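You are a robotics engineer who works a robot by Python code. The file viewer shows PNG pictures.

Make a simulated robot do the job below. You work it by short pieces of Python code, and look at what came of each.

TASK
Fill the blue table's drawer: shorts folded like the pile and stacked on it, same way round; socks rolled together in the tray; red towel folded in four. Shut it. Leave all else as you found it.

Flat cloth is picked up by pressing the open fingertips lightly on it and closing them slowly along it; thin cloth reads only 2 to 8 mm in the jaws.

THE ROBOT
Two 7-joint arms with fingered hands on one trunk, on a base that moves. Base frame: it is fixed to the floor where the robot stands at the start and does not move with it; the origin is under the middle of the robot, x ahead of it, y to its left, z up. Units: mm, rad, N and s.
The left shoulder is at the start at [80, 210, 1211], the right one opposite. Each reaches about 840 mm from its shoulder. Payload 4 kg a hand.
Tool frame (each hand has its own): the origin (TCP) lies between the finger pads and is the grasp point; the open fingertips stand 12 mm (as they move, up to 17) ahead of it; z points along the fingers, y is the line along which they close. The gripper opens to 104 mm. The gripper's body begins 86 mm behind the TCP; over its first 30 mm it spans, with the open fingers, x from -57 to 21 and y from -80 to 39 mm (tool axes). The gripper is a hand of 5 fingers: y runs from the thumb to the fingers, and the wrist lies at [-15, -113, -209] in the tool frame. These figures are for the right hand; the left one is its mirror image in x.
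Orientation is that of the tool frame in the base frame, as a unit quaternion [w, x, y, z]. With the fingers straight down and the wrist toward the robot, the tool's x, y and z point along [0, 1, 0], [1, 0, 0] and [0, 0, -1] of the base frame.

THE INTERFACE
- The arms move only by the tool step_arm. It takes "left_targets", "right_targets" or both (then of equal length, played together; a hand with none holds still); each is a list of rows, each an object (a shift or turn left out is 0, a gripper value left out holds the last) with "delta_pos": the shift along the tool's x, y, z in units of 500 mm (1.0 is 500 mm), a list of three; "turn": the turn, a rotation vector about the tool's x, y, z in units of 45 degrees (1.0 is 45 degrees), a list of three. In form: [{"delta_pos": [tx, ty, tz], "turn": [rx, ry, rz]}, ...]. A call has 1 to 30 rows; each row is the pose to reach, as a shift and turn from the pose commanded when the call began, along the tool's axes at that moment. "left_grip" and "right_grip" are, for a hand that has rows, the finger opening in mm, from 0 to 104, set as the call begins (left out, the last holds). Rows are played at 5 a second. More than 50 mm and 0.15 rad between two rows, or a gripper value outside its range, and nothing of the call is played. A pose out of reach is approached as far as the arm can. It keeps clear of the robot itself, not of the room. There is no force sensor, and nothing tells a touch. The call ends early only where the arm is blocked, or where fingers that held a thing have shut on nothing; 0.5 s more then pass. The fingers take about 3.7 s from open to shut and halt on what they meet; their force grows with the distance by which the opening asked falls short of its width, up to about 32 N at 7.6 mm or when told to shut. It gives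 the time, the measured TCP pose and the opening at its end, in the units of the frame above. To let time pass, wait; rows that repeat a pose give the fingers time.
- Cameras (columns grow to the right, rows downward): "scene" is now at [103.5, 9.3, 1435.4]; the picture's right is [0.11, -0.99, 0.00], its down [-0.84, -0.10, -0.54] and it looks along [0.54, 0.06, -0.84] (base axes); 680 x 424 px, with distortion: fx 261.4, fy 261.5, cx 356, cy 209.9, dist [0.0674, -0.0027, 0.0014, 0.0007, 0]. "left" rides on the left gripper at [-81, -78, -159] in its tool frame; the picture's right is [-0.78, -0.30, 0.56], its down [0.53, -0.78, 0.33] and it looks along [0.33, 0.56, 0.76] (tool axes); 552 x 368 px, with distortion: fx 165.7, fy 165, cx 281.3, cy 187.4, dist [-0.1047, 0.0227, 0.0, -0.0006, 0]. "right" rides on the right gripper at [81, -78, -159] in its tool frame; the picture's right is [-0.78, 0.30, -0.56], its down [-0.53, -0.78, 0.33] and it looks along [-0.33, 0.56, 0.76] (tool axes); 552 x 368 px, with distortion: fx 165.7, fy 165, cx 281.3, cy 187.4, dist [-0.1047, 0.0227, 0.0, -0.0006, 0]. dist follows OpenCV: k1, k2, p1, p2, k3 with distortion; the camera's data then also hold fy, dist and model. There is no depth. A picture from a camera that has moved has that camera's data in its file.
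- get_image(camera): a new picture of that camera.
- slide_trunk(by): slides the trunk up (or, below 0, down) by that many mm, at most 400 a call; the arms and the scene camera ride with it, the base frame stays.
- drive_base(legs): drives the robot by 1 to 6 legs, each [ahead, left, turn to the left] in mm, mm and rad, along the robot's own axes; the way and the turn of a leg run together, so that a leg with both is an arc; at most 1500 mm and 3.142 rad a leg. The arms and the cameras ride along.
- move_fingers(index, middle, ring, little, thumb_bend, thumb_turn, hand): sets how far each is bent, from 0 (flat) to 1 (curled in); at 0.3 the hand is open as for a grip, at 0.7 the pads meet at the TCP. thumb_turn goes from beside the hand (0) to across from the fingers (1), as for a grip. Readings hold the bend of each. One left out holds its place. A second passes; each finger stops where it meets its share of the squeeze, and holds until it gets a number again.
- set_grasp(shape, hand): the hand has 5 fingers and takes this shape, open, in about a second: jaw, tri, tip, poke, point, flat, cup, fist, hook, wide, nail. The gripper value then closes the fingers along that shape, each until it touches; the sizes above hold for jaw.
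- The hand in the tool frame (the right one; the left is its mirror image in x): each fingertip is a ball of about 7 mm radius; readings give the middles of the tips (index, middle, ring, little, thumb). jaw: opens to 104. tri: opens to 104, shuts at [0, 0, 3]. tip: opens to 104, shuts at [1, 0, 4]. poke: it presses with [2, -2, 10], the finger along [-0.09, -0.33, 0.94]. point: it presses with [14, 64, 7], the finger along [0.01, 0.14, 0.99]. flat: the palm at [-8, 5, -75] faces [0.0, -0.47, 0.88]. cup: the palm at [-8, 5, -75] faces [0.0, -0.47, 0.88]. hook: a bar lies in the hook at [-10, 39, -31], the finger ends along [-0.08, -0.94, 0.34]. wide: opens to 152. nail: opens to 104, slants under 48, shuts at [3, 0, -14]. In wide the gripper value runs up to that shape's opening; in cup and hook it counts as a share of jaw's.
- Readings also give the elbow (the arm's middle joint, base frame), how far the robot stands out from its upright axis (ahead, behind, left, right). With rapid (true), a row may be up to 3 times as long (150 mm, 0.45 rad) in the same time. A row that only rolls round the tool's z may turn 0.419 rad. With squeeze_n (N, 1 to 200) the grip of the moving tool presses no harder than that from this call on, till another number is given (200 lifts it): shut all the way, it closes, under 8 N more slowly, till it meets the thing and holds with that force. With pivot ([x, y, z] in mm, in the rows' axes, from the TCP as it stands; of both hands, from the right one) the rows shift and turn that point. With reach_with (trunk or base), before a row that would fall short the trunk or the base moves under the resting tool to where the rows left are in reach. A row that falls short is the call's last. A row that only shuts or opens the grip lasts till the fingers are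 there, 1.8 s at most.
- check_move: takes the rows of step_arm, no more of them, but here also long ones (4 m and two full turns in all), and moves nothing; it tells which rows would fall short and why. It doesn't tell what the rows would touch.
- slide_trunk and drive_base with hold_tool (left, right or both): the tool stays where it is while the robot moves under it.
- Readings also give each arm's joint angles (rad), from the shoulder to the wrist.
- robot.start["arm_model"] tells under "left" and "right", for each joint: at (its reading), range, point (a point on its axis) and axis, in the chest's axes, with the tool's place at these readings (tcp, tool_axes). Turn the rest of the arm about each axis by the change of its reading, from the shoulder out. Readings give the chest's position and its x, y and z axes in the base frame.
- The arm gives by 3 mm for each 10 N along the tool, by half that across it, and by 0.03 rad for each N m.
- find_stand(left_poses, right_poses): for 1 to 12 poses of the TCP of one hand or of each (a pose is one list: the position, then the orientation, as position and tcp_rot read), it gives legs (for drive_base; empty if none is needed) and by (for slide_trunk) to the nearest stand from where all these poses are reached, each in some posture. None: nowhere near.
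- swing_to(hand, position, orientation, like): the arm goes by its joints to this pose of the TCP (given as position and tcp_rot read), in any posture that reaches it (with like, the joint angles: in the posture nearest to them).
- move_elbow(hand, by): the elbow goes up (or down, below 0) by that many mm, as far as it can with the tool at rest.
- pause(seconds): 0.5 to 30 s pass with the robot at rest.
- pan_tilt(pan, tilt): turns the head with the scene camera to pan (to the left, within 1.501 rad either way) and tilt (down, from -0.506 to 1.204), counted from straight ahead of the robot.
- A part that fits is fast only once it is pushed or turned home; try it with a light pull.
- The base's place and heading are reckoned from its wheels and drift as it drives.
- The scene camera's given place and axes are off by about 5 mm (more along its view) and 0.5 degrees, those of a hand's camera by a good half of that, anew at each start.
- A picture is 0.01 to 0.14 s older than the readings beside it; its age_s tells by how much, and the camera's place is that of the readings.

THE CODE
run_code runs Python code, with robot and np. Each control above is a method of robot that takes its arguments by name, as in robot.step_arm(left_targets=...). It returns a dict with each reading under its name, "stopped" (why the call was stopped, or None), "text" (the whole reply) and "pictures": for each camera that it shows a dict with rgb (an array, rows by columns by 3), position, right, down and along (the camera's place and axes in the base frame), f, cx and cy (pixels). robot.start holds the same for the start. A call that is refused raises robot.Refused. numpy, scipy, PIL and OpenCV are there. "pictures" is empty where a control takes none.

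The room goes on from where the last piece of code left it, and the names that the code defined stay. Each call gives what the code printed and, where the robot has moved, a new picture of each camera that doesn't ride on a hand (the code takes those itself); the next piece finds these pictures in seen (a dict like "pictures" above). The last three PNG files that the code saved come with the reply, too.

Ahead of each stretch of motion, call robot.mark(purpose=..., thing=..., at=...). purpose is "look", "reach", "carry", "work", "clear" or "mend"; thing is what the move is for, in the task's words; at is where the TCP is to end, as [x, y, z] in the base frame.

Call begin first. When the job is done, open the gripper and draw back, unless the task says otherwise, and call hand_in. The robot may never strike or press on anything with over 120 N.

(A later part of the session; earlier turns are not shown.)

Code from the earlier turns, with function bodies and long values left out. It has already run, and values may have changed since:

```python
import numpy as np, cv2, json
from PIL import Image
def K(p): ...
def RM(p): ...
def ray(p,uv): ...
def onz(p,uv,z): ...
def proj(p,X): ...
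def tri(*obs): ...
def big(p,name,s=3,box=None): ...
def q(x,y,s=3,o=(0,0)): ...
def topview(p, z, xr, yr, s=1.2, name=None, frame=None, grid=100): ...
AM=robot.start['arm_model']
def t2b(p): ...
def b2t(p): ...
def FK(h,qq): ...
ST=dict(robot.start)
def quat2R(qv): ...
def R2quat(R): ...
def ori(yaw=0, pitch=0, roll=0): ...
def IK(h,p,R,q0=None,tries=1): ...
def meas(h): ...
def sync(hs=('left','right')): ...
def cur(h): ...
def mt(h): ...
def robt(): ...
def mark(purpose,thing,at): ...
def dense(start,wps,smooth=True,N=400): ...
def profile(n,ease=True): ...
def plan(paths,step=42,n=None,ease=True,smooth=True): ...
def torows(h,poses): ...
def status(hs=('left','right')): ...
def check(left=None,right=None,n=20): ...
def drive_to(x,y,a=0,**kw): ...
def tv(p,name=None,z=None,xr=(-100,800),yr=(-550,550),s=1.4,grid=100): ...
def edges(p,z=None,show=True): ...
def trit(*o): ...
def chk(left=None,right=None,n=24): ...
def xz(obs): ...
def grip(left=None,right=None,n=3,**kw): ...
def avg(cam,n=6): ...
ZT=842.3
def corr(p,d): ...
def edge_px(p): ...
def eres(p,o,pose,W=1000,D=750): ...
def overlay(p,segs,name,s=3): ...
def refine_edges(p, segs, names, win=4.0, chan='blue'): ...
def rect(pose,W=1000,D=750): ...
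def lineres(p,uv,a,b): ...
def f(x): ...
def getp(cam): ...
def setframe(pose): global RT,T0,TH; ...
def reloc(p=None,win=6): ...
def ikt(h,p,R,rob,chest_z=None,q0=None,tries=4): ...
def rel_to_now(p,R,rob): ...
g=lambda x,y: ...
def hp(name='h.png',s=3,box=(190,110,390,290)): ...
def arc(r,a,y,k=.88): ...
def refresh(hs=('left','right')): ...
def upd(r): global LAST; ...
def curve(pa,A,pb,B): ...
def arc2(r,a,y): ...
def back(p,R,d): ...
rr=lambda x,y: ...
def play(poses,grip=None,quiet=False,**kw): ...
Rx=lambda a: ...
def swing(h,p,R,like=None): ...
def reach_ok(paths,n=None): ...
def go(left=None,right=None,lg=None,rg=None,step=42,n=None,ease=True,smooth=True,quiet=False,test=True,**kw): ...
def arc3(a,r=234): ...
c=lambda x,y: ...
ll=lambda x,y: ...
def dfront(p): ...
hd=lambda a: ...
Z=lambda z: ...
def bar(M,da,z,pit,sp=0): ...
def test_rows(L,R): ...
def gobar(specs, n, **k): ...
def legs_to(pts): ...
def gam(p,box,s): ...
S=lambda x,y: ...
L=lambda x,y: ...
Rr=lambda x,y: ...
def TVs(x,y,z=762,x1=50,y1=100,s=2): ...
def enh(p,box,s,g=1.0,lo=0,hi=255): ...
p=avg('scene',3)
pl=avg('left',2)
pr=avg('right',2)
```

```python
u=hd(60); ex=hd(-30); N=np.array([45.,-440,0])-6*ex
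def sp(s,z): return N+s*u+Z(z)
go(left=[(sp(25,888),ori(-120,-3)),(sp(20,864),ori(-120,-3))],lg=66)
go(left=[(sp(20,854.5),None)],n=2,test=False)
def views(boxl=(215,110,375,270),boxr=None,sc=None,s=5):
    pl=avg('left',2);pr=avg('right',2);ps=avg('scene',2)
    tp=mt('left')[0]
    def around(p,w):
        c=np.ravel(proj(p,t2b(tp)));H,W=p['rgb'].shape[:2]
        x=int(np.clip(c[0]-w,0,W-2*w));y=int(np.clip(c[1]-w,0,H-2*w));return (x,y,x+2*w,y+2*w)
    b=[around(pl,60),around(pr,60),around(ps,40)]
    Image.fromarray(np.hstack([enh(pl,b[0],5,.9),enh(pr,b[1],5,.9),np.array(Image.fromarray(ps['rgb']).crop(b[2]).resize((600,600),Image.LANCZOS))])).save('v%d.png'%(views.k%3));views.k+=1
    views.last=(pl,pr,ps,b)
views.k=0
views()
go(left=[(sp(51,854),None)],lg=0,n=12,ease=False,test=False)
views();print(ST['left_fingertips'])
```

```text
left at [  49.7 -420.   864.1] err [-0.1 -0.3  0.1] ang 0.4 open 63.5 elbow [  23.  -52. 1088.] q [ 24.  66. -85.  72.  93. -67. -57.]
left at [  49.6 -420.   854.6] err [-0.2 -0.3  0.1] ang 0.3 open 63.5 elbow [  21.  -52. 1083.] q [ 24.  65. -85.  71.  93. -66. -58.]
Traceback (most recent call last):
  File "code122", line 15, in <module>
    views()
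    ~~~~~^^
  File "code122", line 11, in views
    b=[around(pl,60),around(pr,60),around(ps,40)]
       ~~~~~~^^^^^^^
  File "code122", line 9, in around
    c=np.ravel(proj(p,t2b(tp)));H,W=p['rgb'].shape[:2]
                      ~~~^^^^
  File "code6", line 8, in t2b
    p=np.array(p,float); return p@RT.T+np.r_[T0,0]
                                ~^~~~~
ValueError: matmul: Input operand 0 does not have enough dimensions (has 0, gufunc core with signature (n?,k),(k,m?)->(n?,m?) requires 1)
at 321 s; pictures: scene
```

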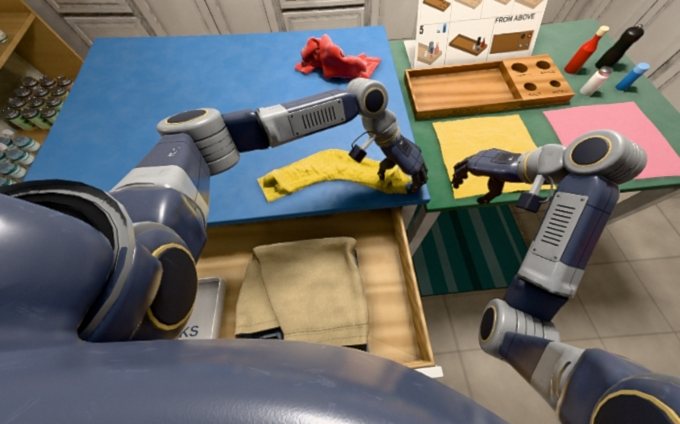

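```python
def views(h='left',w=60,ws=40,tp=None):
    pl=avg('left',2);pr=avg('right',2);ps=avg('scene',2)
    tp=mt(h) if tp is None else np.array(tp,float)
    def around(p,w):
        c=np.ravel(proj(p,t2b(tp)));H,W=p['rgb'].shape[:2]
        c=np.nan_to_num(c)
        x=int(np.clip(c[0]-w,0,W-2*w));y=int(np.clip(c[1]-w,0,H-2*w));return (x,y,x+2*w,y+2*w)
    b=[around(pl,w),around(pr,w),around(ps,ws)]
    ims=[np.array(Image.fromarray(p['rgb']).crop(bb).point(lambda v:int(255*(v/255)**.9)).resize((600,600),Image.LANCZOS)) for p,bb in zip((pl,pr,ps),b)]
    Image.fromarray(np.hstack(ims)).save('v%d.png'%(views.k%3));views.k+=1
    views.last=(pl,pr,ps,b)
views.k=0
def V(x,y):
    i=int(x//600);p=views.last[i];b=views.last[3][i];s=600/(b[2]-b[0]);return (p,q(x-600*i,y,s,b[:2]))
views()
go(left=[(sp(51,853.5),None)],lg=0,n=12,ease=False,test=False)
views();print(ST['left_fingertips'])
```

```text
left at [  64.6 -393.   854.9] err [-0.7 -0.2  1.4] ang 0.3 open 0.0 elbow [  16.  -32. 1080.] q [ 28.  64. -85.  72.  93. -68. -61.]
[[-6.0, 5.2, 5.0], [11.2, 5.9, 4.6], [27.8, 0.9, 0.7], [42.4, 3.4, -12.0], [-0.5, -13.5, 3.6]]
at 324 s; pictures: scene, v0.png, v1.png
```

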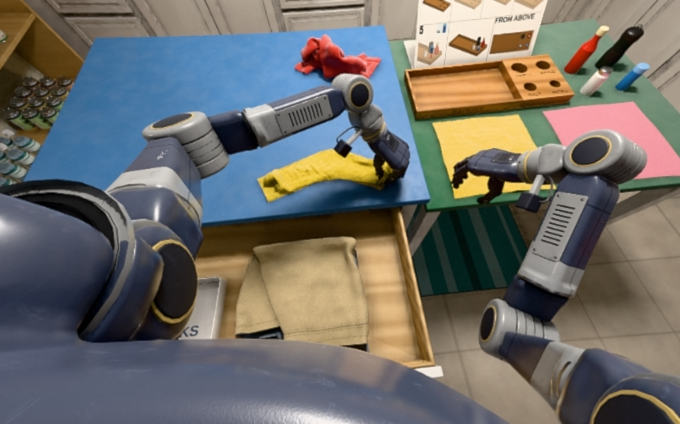

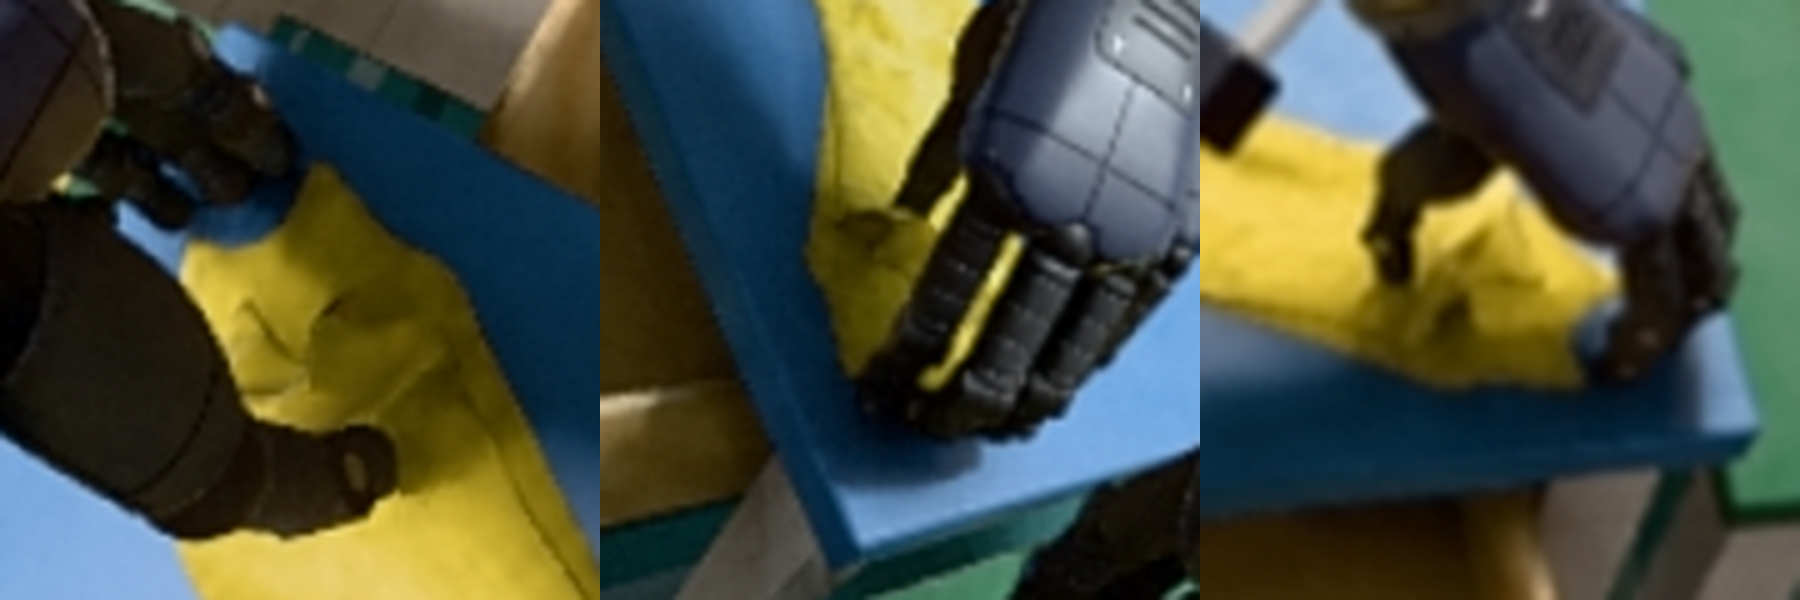

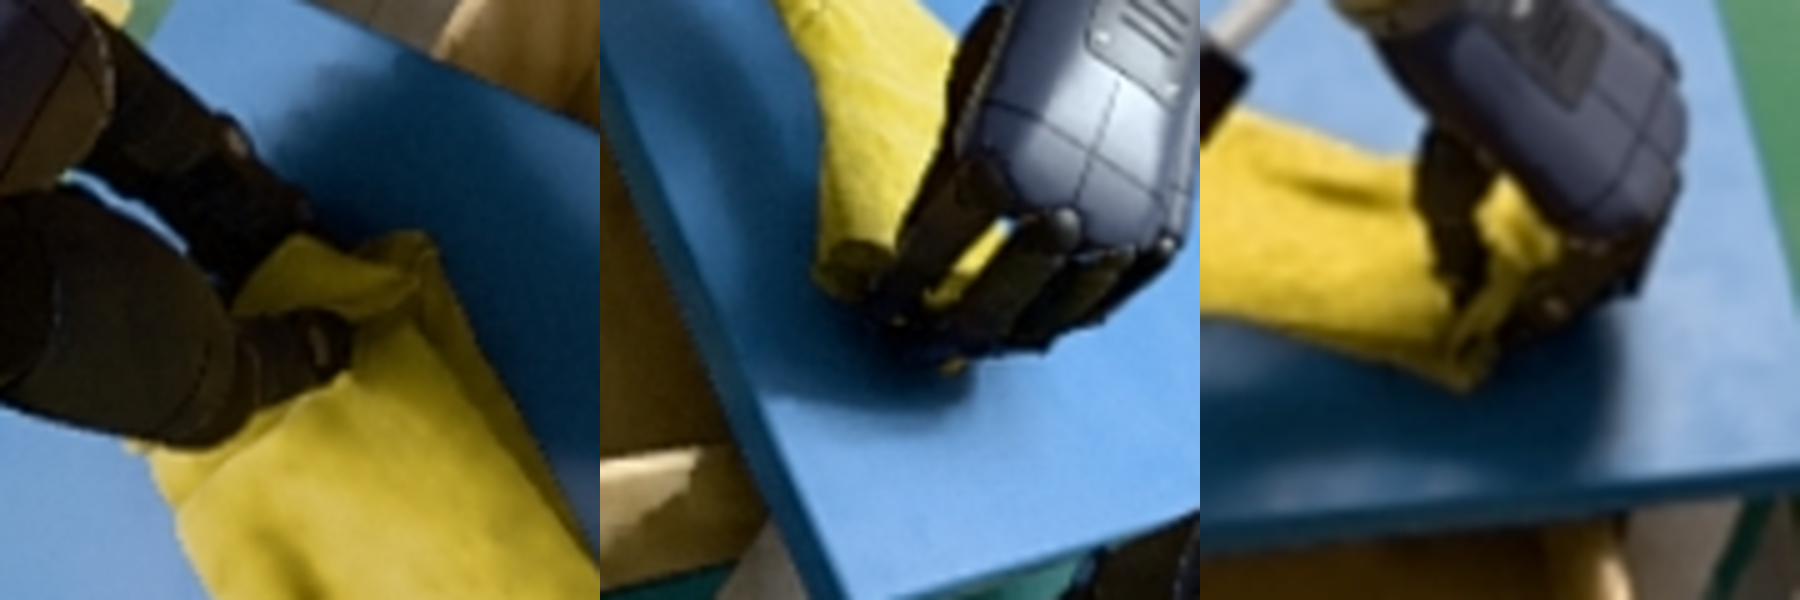

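```python
mark('work','socks',sp(88,872))
go(left=[(sp(58,880),ori(-120,15)),(sp(78,884),ori(-120,40)),(sp(90,872),ori(-120,48))],n=10)
views();print(ST['left_fingertips'])
```

```text
left at [  84.6 -359.   872.2] err [-0.2  0.1  0.2] ang 0.3 open 0.0 elbow [ -44.  -19. 1002.] q [  34.   47.  -64.   42.  128.  -91. -107.]
[[-7.5, 6.1, 4.6], [10.8, 1.6, 4.1], [28.2, -0.2, 0.1], [42.4, 2.2, -12.5], [-1.2, -8.3, 3.2]]
at 326 s; pictures: scene, v2.png
```

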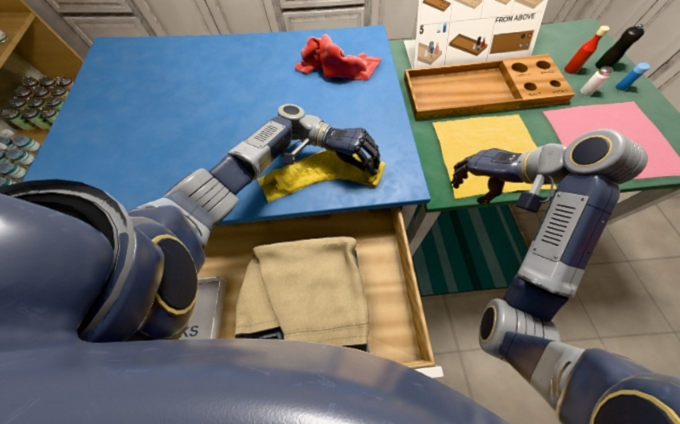

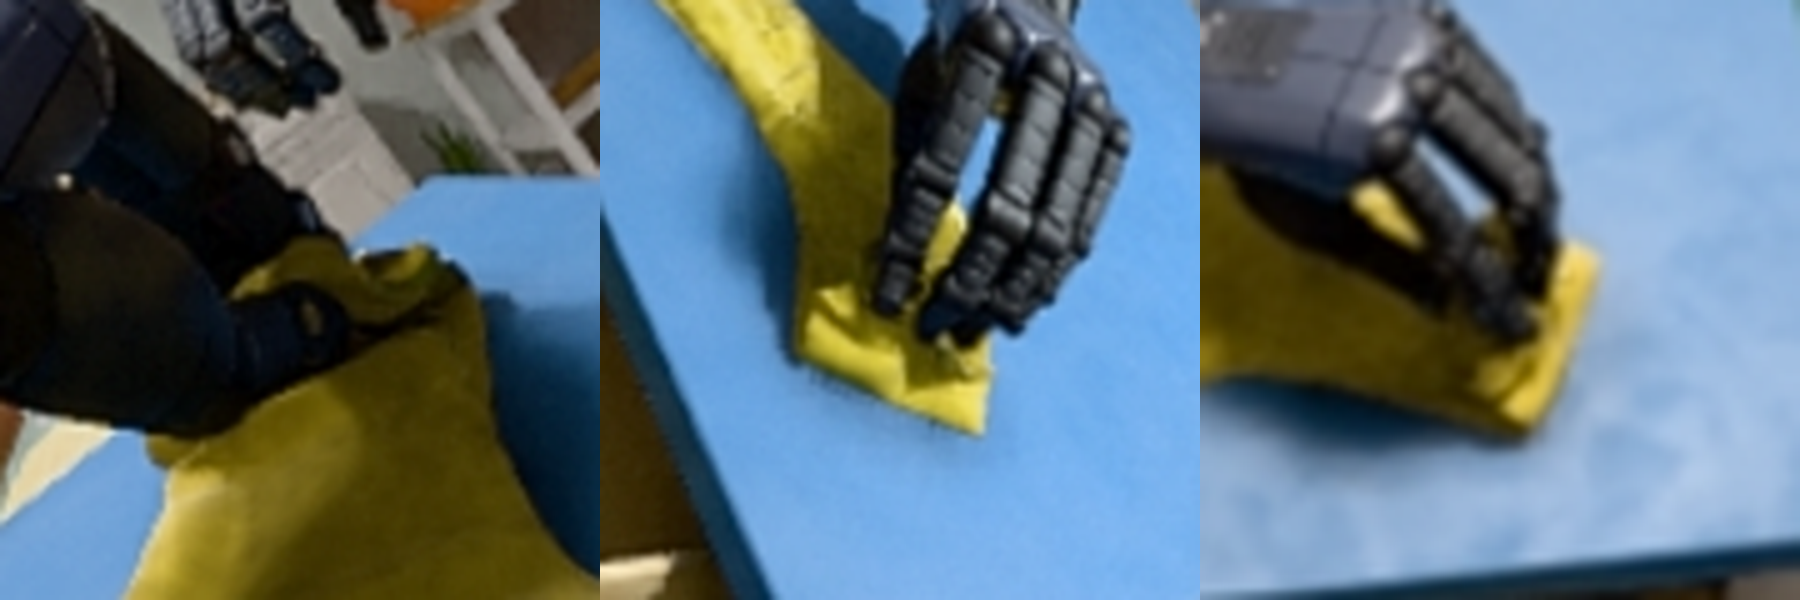

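```python
go(left=[(sp(90,880),None)],lg=24,n=5,ease=False,test=False)
print(ST['left_fingertips'])
go(left=[(sp(135,884),ori(-120,45)),(sp(140,925),ori(-120,20)),(sp(100,925),ori(-120,-10))],n=11)
views(tp=sp(90,855))
p=avg('scene',3);tv(p,'t.png',z=ZT+12,xr=(-20,300),yr=(-540,20),s=2.4,grid=50)
```

```text
left at [  85.2 -359.1  879.9] err [ 0.4 -0.  -0.1] ang 0.4 open 26.2 elbow [ -43.  -16. 1003.] q [  34.   47.  -64.   44.  128.  -91. -106.]
[[-6.6, 19.1, 4.2], [11.3, 19.2, 4.0], [26.5, 20.1, 0.7], [43.2, 21.1, -12.2], [-0.5, -19.7, 2.9]]
left at [  89.9 -350.2  925.5] err [0.  0.2 0.5] ang 0.2 open 26.2 elbow [  31.  -11. 1130.] q [ 32.  74. -83.  77.  95. -78. -56.]
at 333 s; pictures: scene, v0.png, t.png
```

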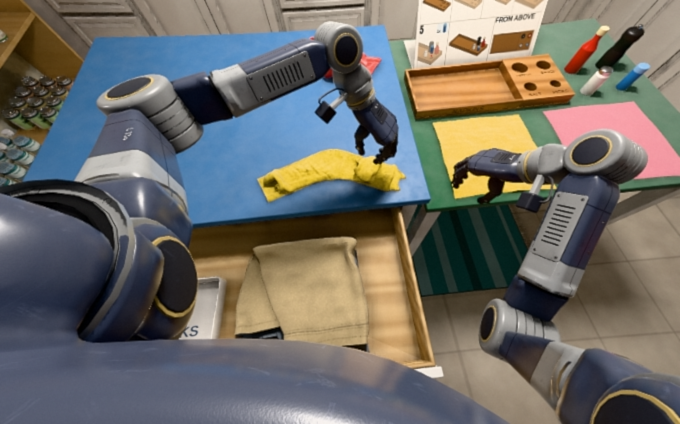

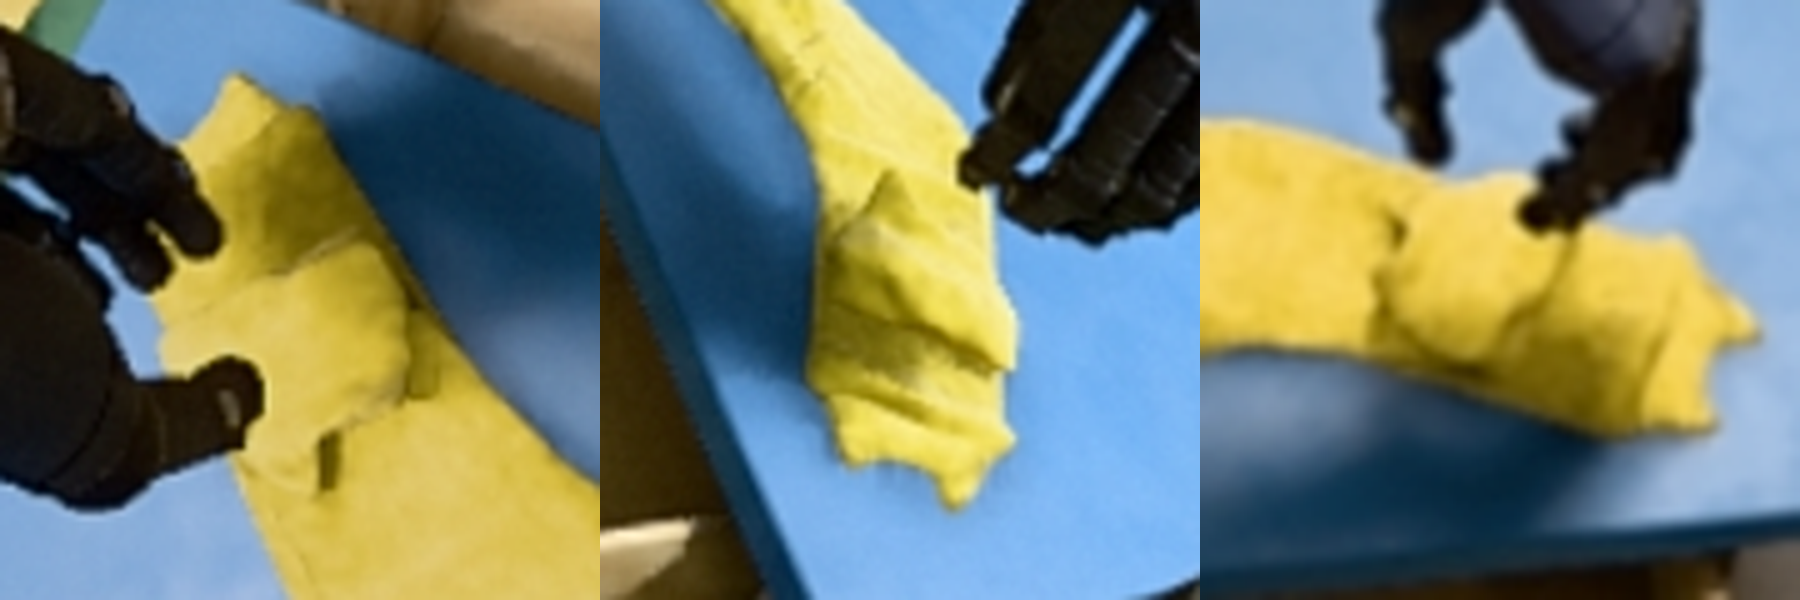

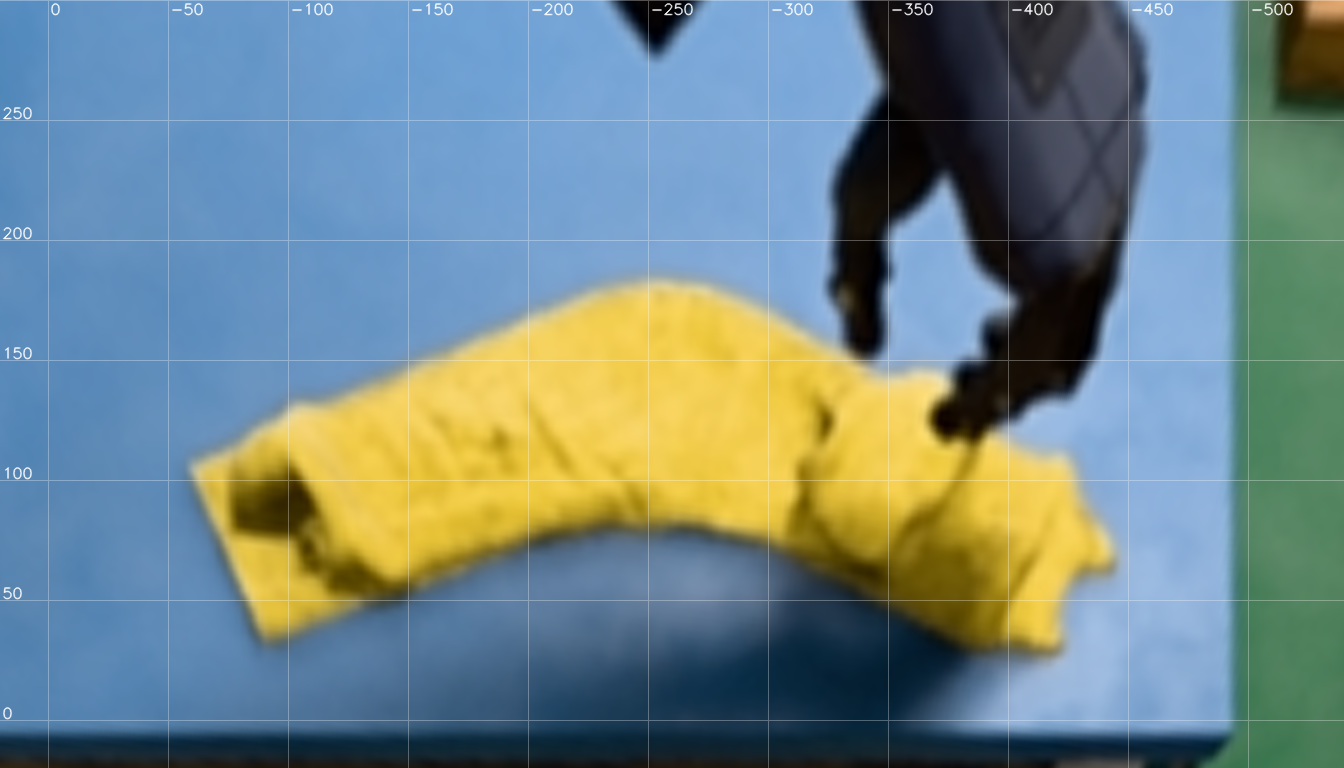

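```python
mark('mend','socks',sp(120,880))
go(left=[(sp(35,900),ori(-120,-3)),(sp(20,866),ori(-120,-1))],lg=34,n=7)
go(left=[(sp(20,853.5),None)],n=2,test=False)
views()
go(left=[(sp(35,853),None)],lg=0,n=7,ease=False,test=False)
print(ST['left_fingertips'])
go(left=[(sp(42,885),ori(-120,15)),(sp(85,900),ori(-120,38)),(sp(120,882),ori(-120,50))],n=11)
views();print(ST['left_fingertips'])
```

```text
left at [  49.9 -420.2  866.2] err [ 0.1 -0.6  0.2] ang 0.2 open 35.2 elbow [  20.  -46. 1084.] q [ 25.  65. -84.  72.  94. -67. -59.]
left at [  49.9 -419.9  853.7] err [ 0.1 -0.3  0.2] ang 0.2 open 35.2 elbow [  17.  -48. 1077.] q [ 25.  64. -85.  71.  94. -66. -60.]
left at [  57.1 -406.7  853.7] err [-0.2  0.   0.7] ang 0.2 open 0.0 elbow [  16.  -37. 1076.] q [ 27.  63. -84.  71.  94. -67. -62.]
[[-6.0, 7.1, 5.0], [12.0, 2.9, 4.9], [28.3, 0.3, 0.8], [42.7, 1.4, -12.4], [0.5, -9.6, 3.1]]
left at [  99.9 -332.9  882.3] err [0.1 0.2 0.3] ang 0.2 open 0.0 elbow [ -37.  -16. 1009.] q [  34.   49.  -62.   38.  129.  -97. -108.]
[[-5.6, 4.8, 5.2], [11.1, 2.6, 5.0], [28.3, 0.3, 0.8], [42.7, 1.4, -12.4], [0.1, -6.0, 3.2]]
at 341 s; pictures: scene, v1.png, v2.png
```

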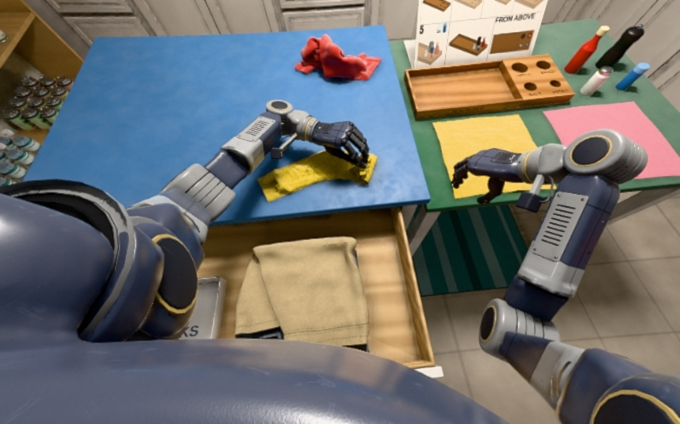

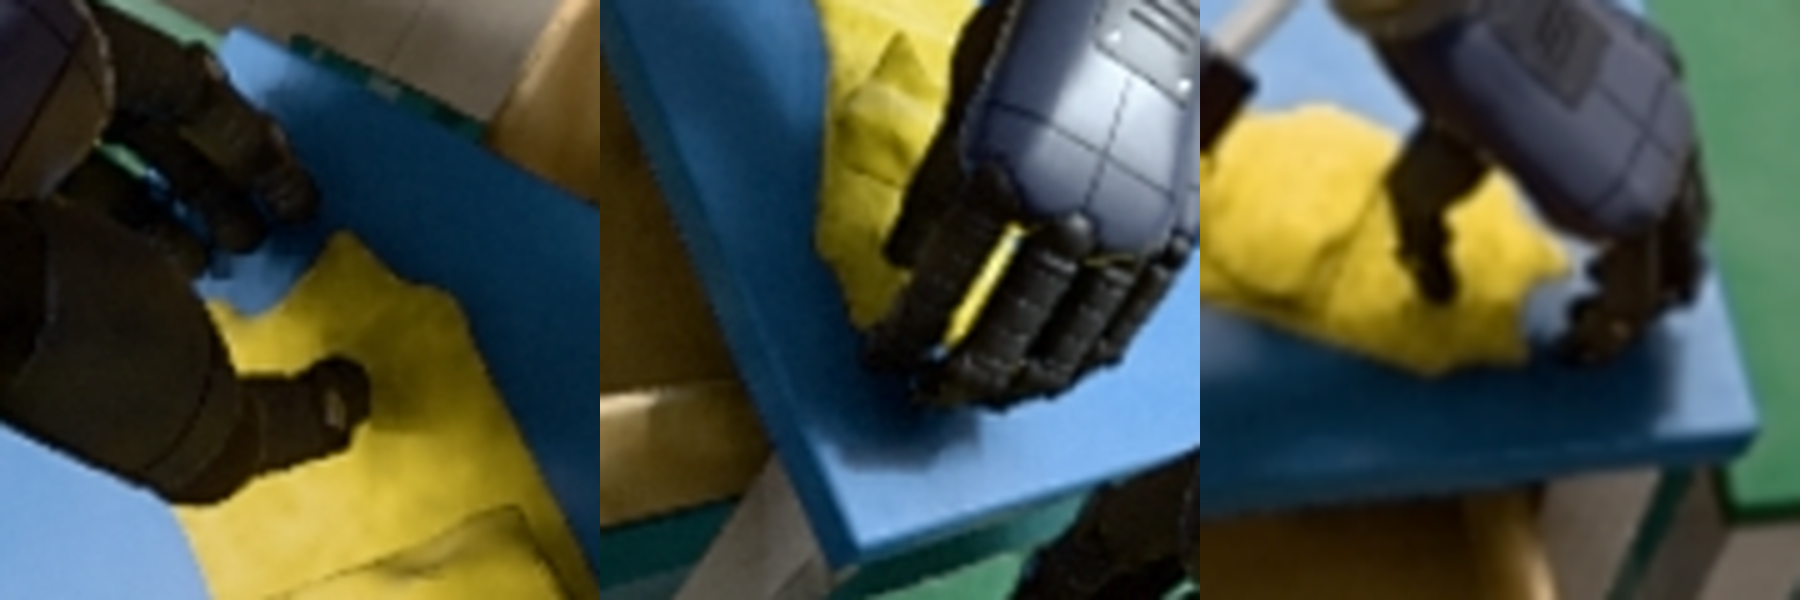

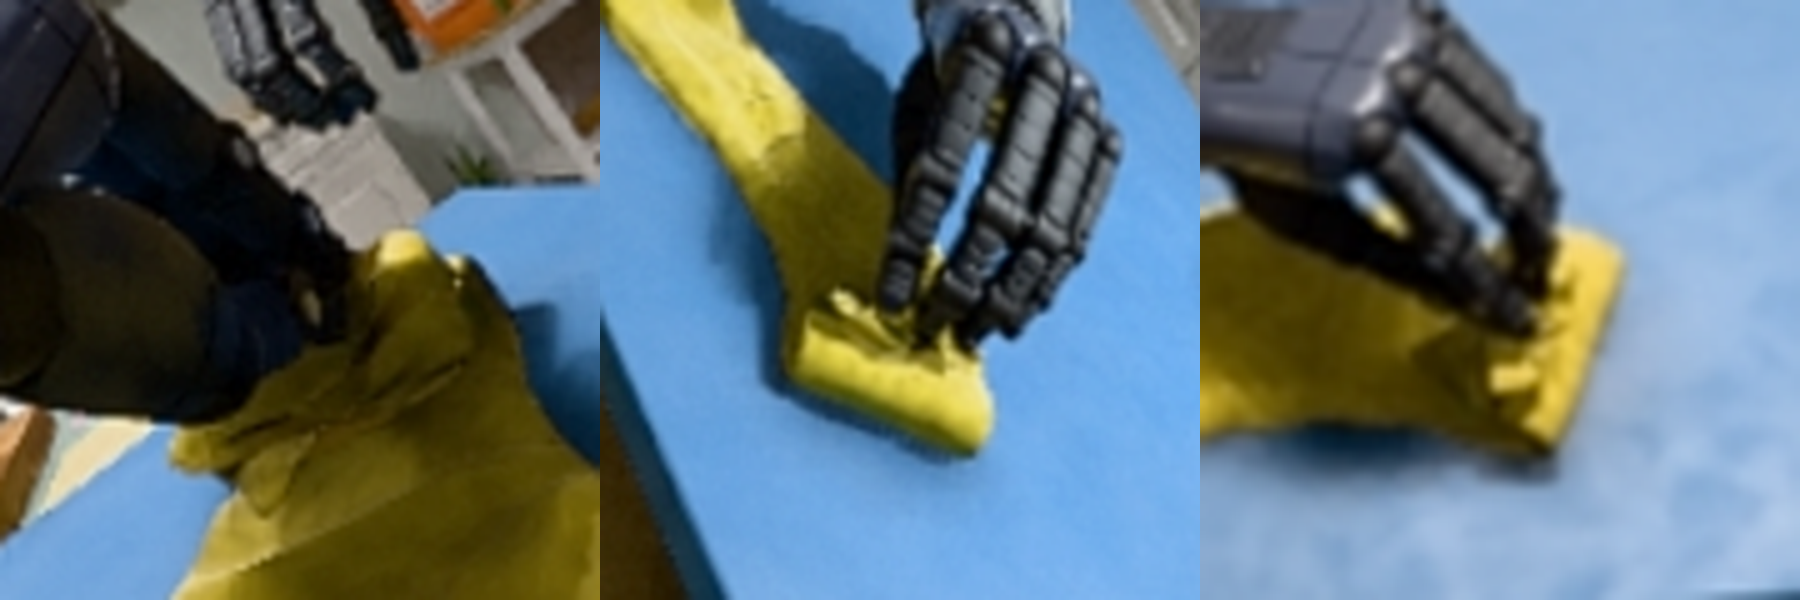

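```python
go(left=[(sp(147,878),ori(-120,50))],n=4)
go(left=[(sp(150,883),None)],lg=16,n=4,ease=False,test=False)
go(left=[(sp(180,888),ori(-120,45)),(sp(175,925),ori(-120,18)),(sp(135,925),ori(-120,-10))],n=10)
views(tp=sp(130,855))
p=avg('scene',3);tv(p,'t.png',z=ZT+15,xr=(-20,300),yr=(-540,20),s=2.4,grid=50)
```

```text
left at [ 113.4 -309.3  878.2] err [0.1 0.4 0.2] ang 0.3 open 0.0 elbow [ -30.  -17. 1016.] q [  34.   51.  -61.   32.  129. -101. -111.]
left at [ 115.7 -306.8  882.9] err [ 0.9  0.3 -0.1] ang 0.2 open 17.0 elbow [ -30.  -15. 1018.] q [  34.   52.  -61.   32.  129. -101. -110.]
left at [ 107.3 -320.   925.7] err [0.  0.1 0.7] ang 0.3 open 16.2 elbow [  25.    9. 1129.] q [ 36.  74. -82.  77.  96. -80. -60.]
at 345 s; pictures: scene, v0.png, t.png
```

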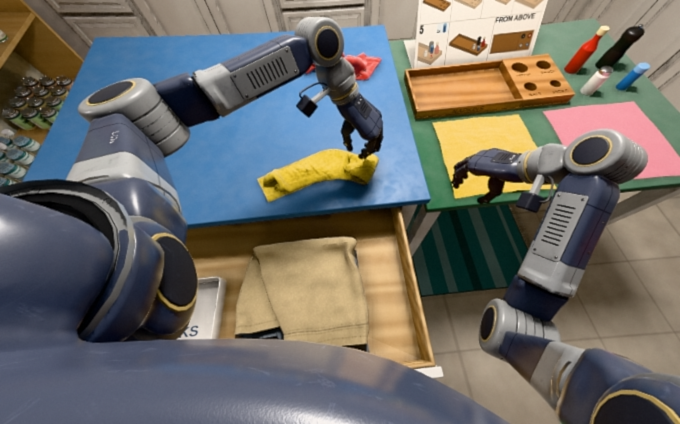

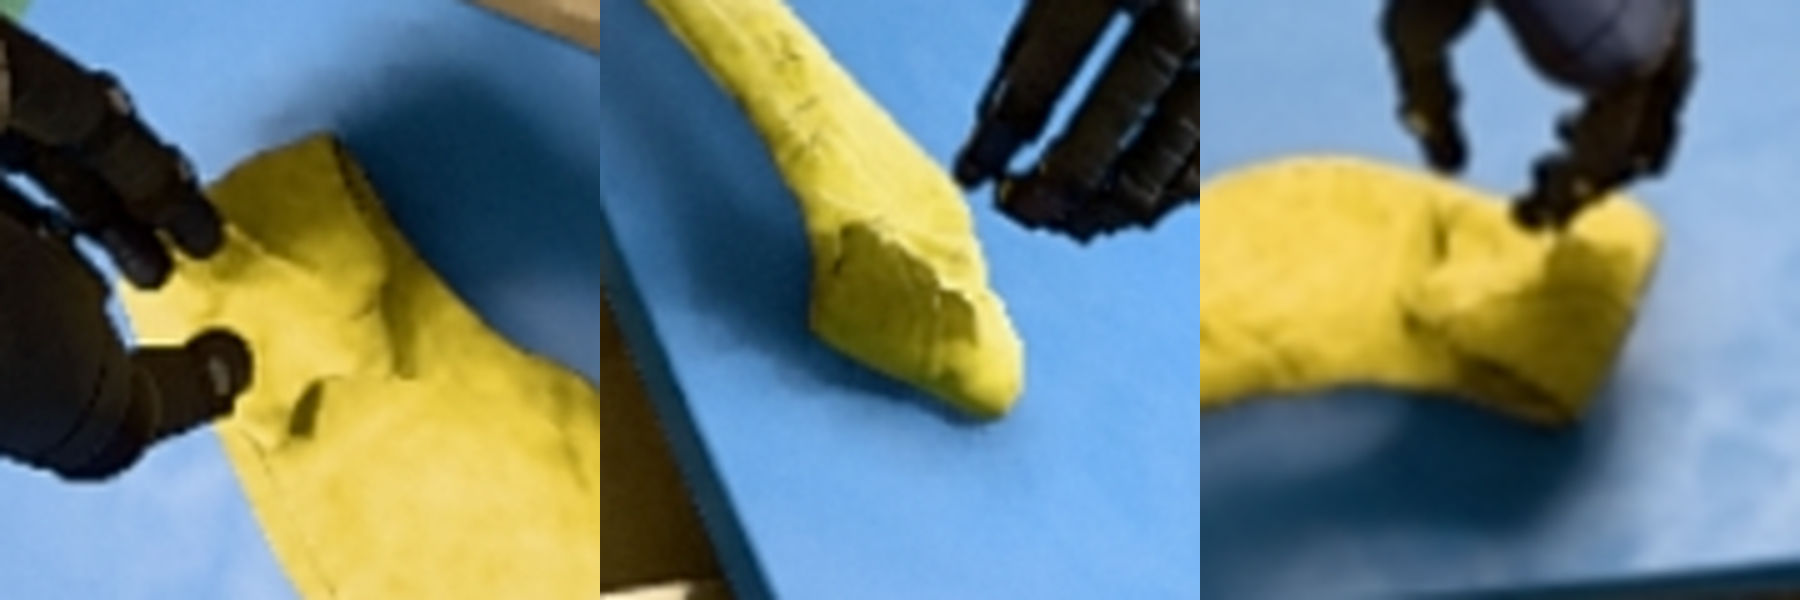

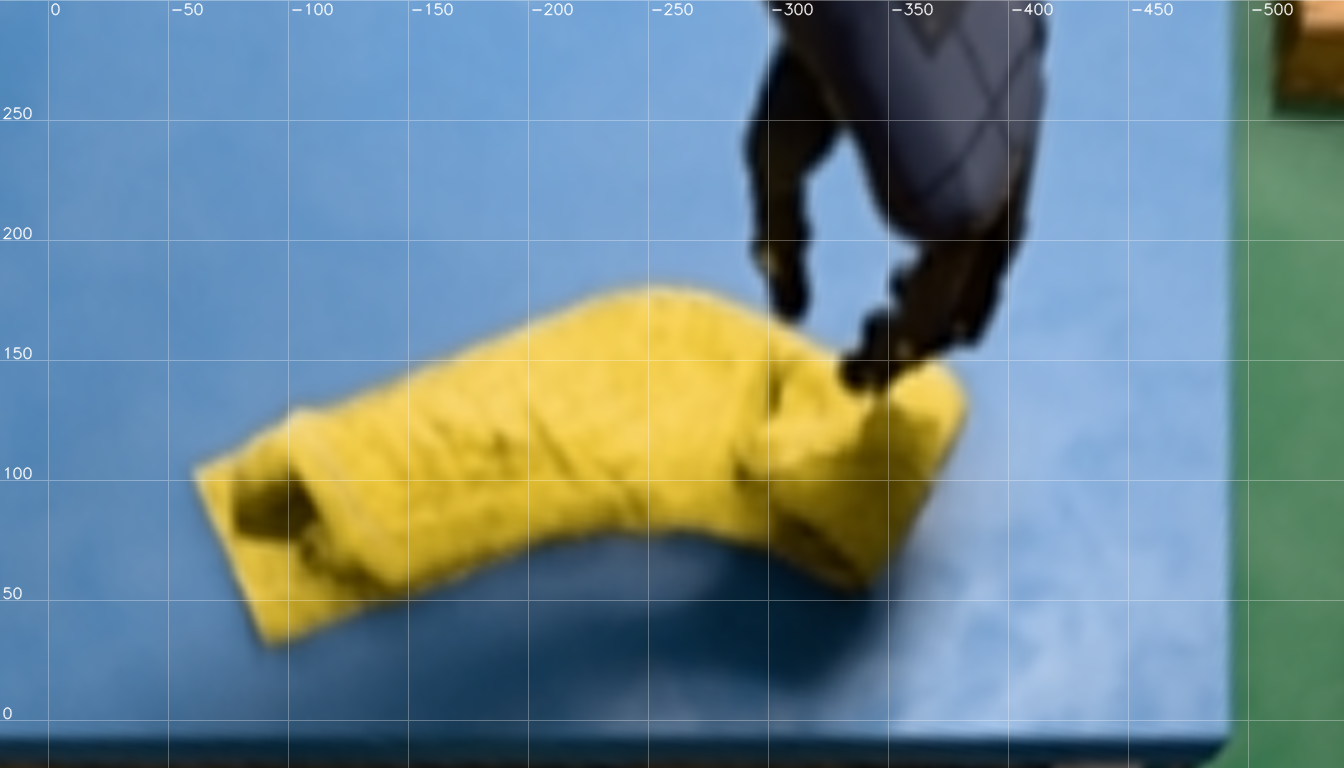

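```python
mark('work','socks',sp(175,885))
go(left=[(sp(116,895),ori(-120,-6)),(sp(114,868),ori(-120,-6))],lg=54,n=6)
go(left=[(sp(114,857),None)],n=2,test=False)
views()
go(left=[(sp(128,855.5),None)],lg=26,n=5,ease=False,test=False)
views();print(ST['left_fingertips'])
```

```text
left at [  97.3 -338.2  867.9] err [ 0.5  0.1 -0.1] ang 0.2 open 53.5 elbow [  16.    1. 1095.] q [ 35.  67. -85.  73.  95. -73. -65.]
left at [  96.4 -338.2  856.7] err [-0.4  0.1 -0.3] ang 0.2 open 53.5 elbow [  12.   -1. 1089.] q [ 35.  66. -86.  72.  94. -72. -66.]
left at [ 103.4 -326.3  855.7] err [-0.4 -0.2  0.2] ang 0.2 open 16.0 elbow [  10.    7. 1088.] q [ 36.  66. -85.  72.  94. -74. -68.]
[[-6.3, 12.2, 3.2], [10.7, 12.4, 2.5], [27.8, 9.2, 0.0], [43.2, 12.3, -12.1], [-1.3, -10.7, 1.3]]
at 349 s; pictures: scene, v1.png, v2.png
```

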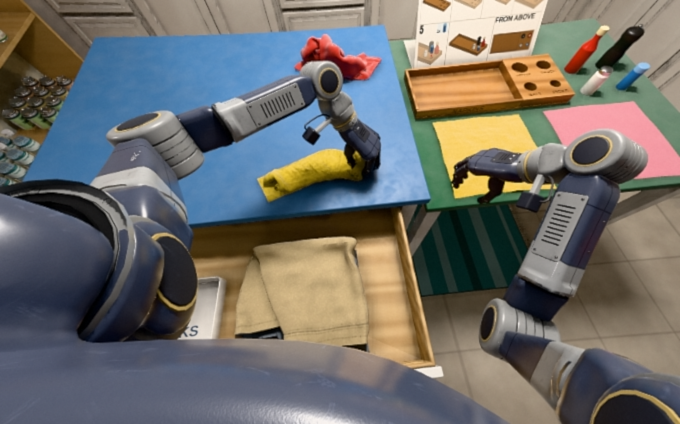

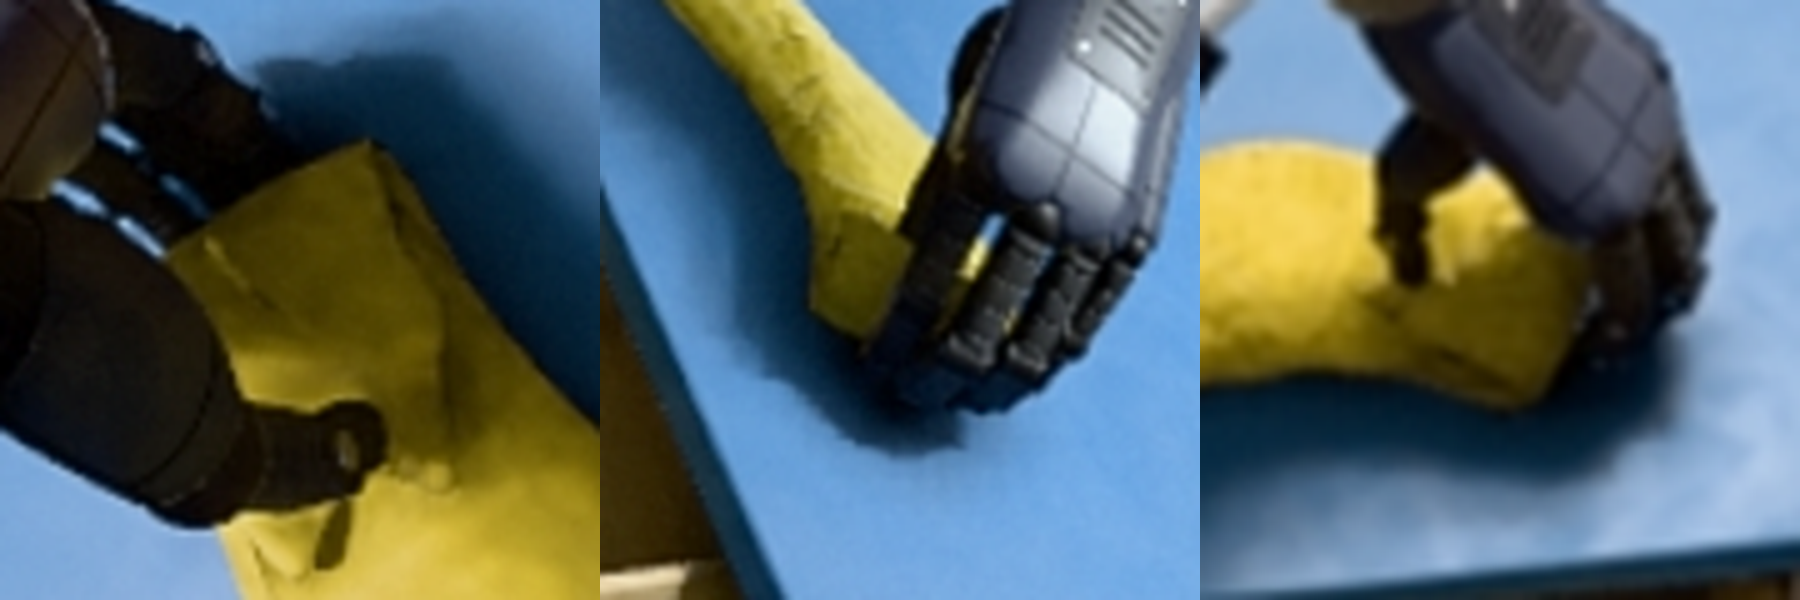

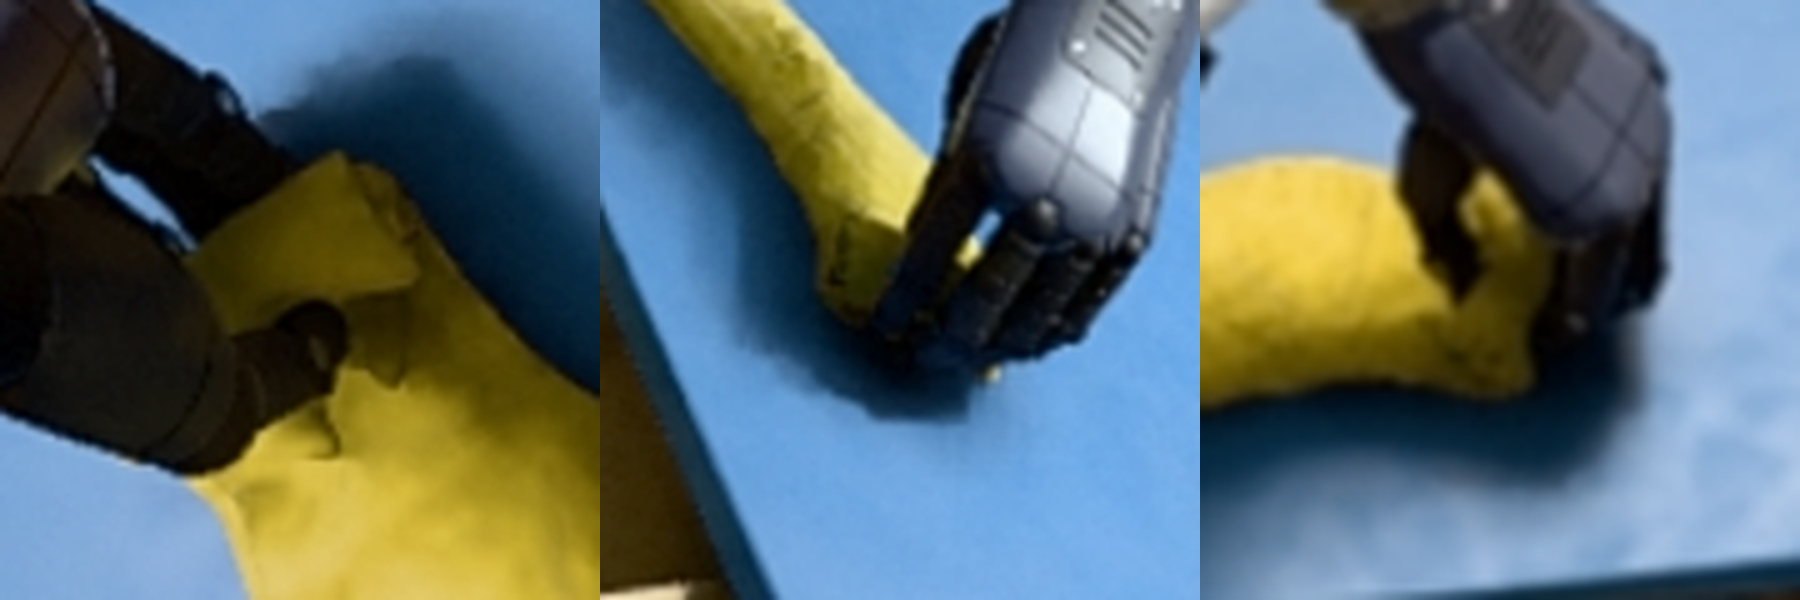

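```python
go(left=[(sp(131,856),None)],lg=0,n=3,ease=False,test=False)
go(left=[(sp(136,882),ori(-120,15)),(sp(158,890),ori(-118,40)),(sp(174,877)+4*hd(150),ori(-114,52))],n=10)
views();print(ST['left_fingertips'])
```

```text
left at [ 104.8 -324.2  856.2] err [-0.5 -0.6  0.2] ang 0.2 open 4.8 elbow [  10.    8. 1088.] q [ 37.  66. -85.  72.  94. -74. -69.]
left at [ 123.2 -283.6  877. ] err [-0.2  0.7  0. ] ang 0.2 open 0.0 elbow [ -46.    5. 1008.] q [  41.   49.  -62.   34.  131.  -99. -111.]
[[-6.8, 9.8, 5.6], [8.9, 10.2, 6.2], [28.4, 1.0, 0.8], [43.0, 1.7, -12.2], [-0.9, -6.6, 2.6]]
at 353 s; pictures: scene, v0.png
```

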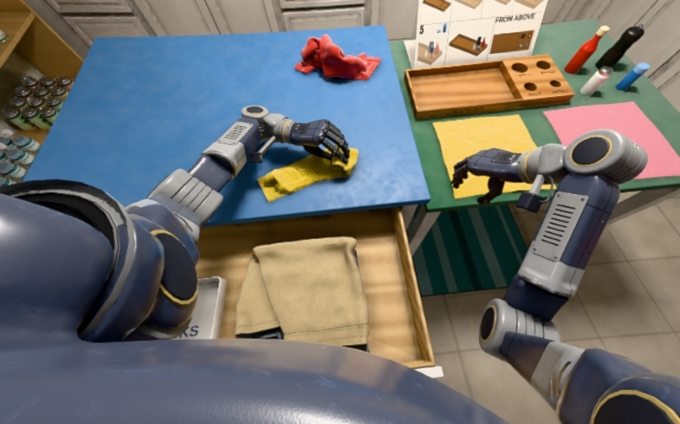

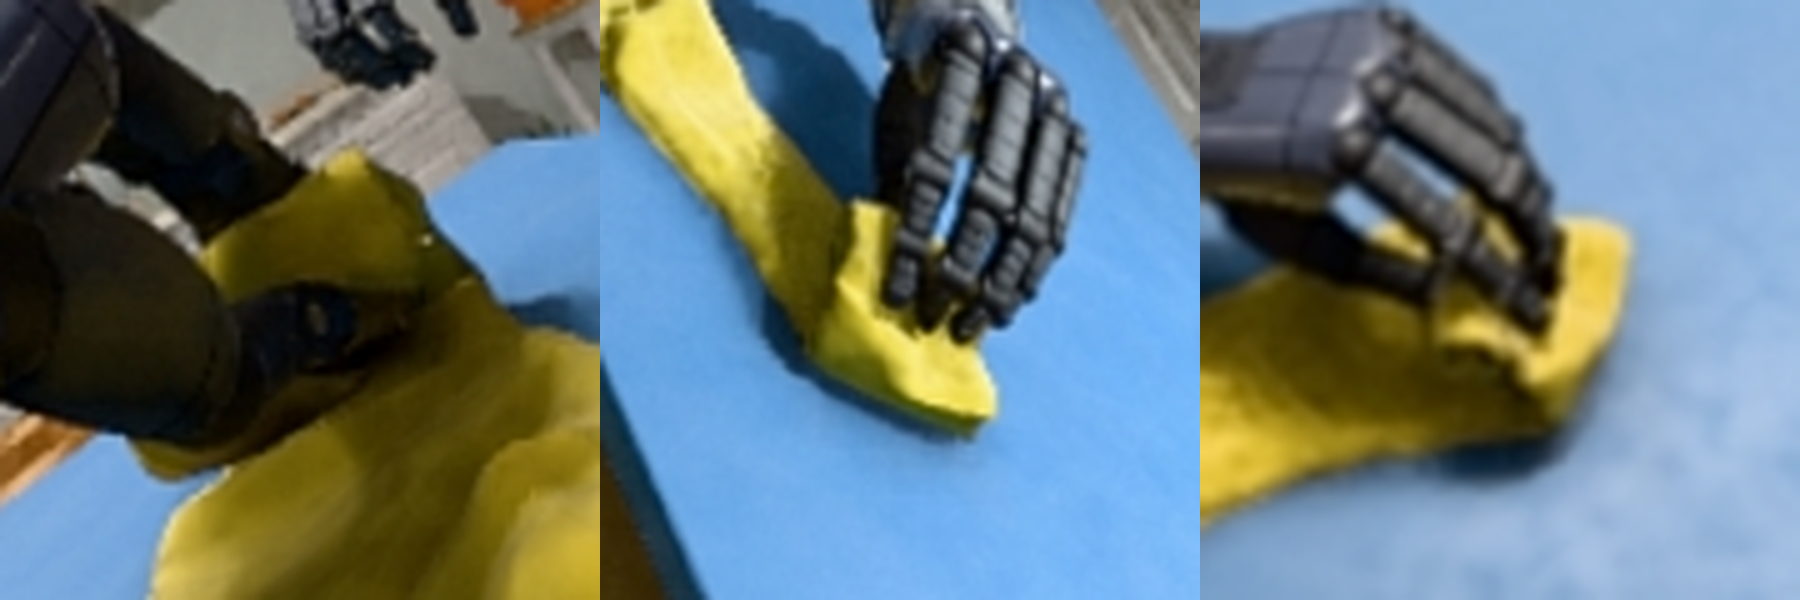

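```python
c0=cur('left')[0]
go(left=[(c0+5*hd(66)+Z(4),None)],lg=24,n=5,ease=False,test=False)
go(left=[(c0+45*hd(66)+Z(10),ori(-112,46)),(c0+50*hd(66)+Z(55),ori(-105,18)),(c0+10*hd(66)+Z(55),ori(-100,-8))],n=10)
views(tp=c0-Z(20))
p=avg('scene',3);tv(p,'t.png',z=ZT+20,xr=(-20,300),yr=(-440,20),s=3,grid=50)
```

```text
left at [ 125.6 -279.5  881.1] err [0.2 0.2 0.1] ang 0.2 open 25.5 elbow [ -45.    7. 1010.] q [  41.   50.  -62.   34.  131. -100. -110.]
left at [ 127.6 -275.4  932.5] err [ 0.2 -0.3  0.5] ang 0.2 open 25.2 elbow [   2.   62. 1128.] q [ 48.  74. -83.  83.  94. -74. -46.]
at 357 s; pictures: scene, v1.png, t.png
```

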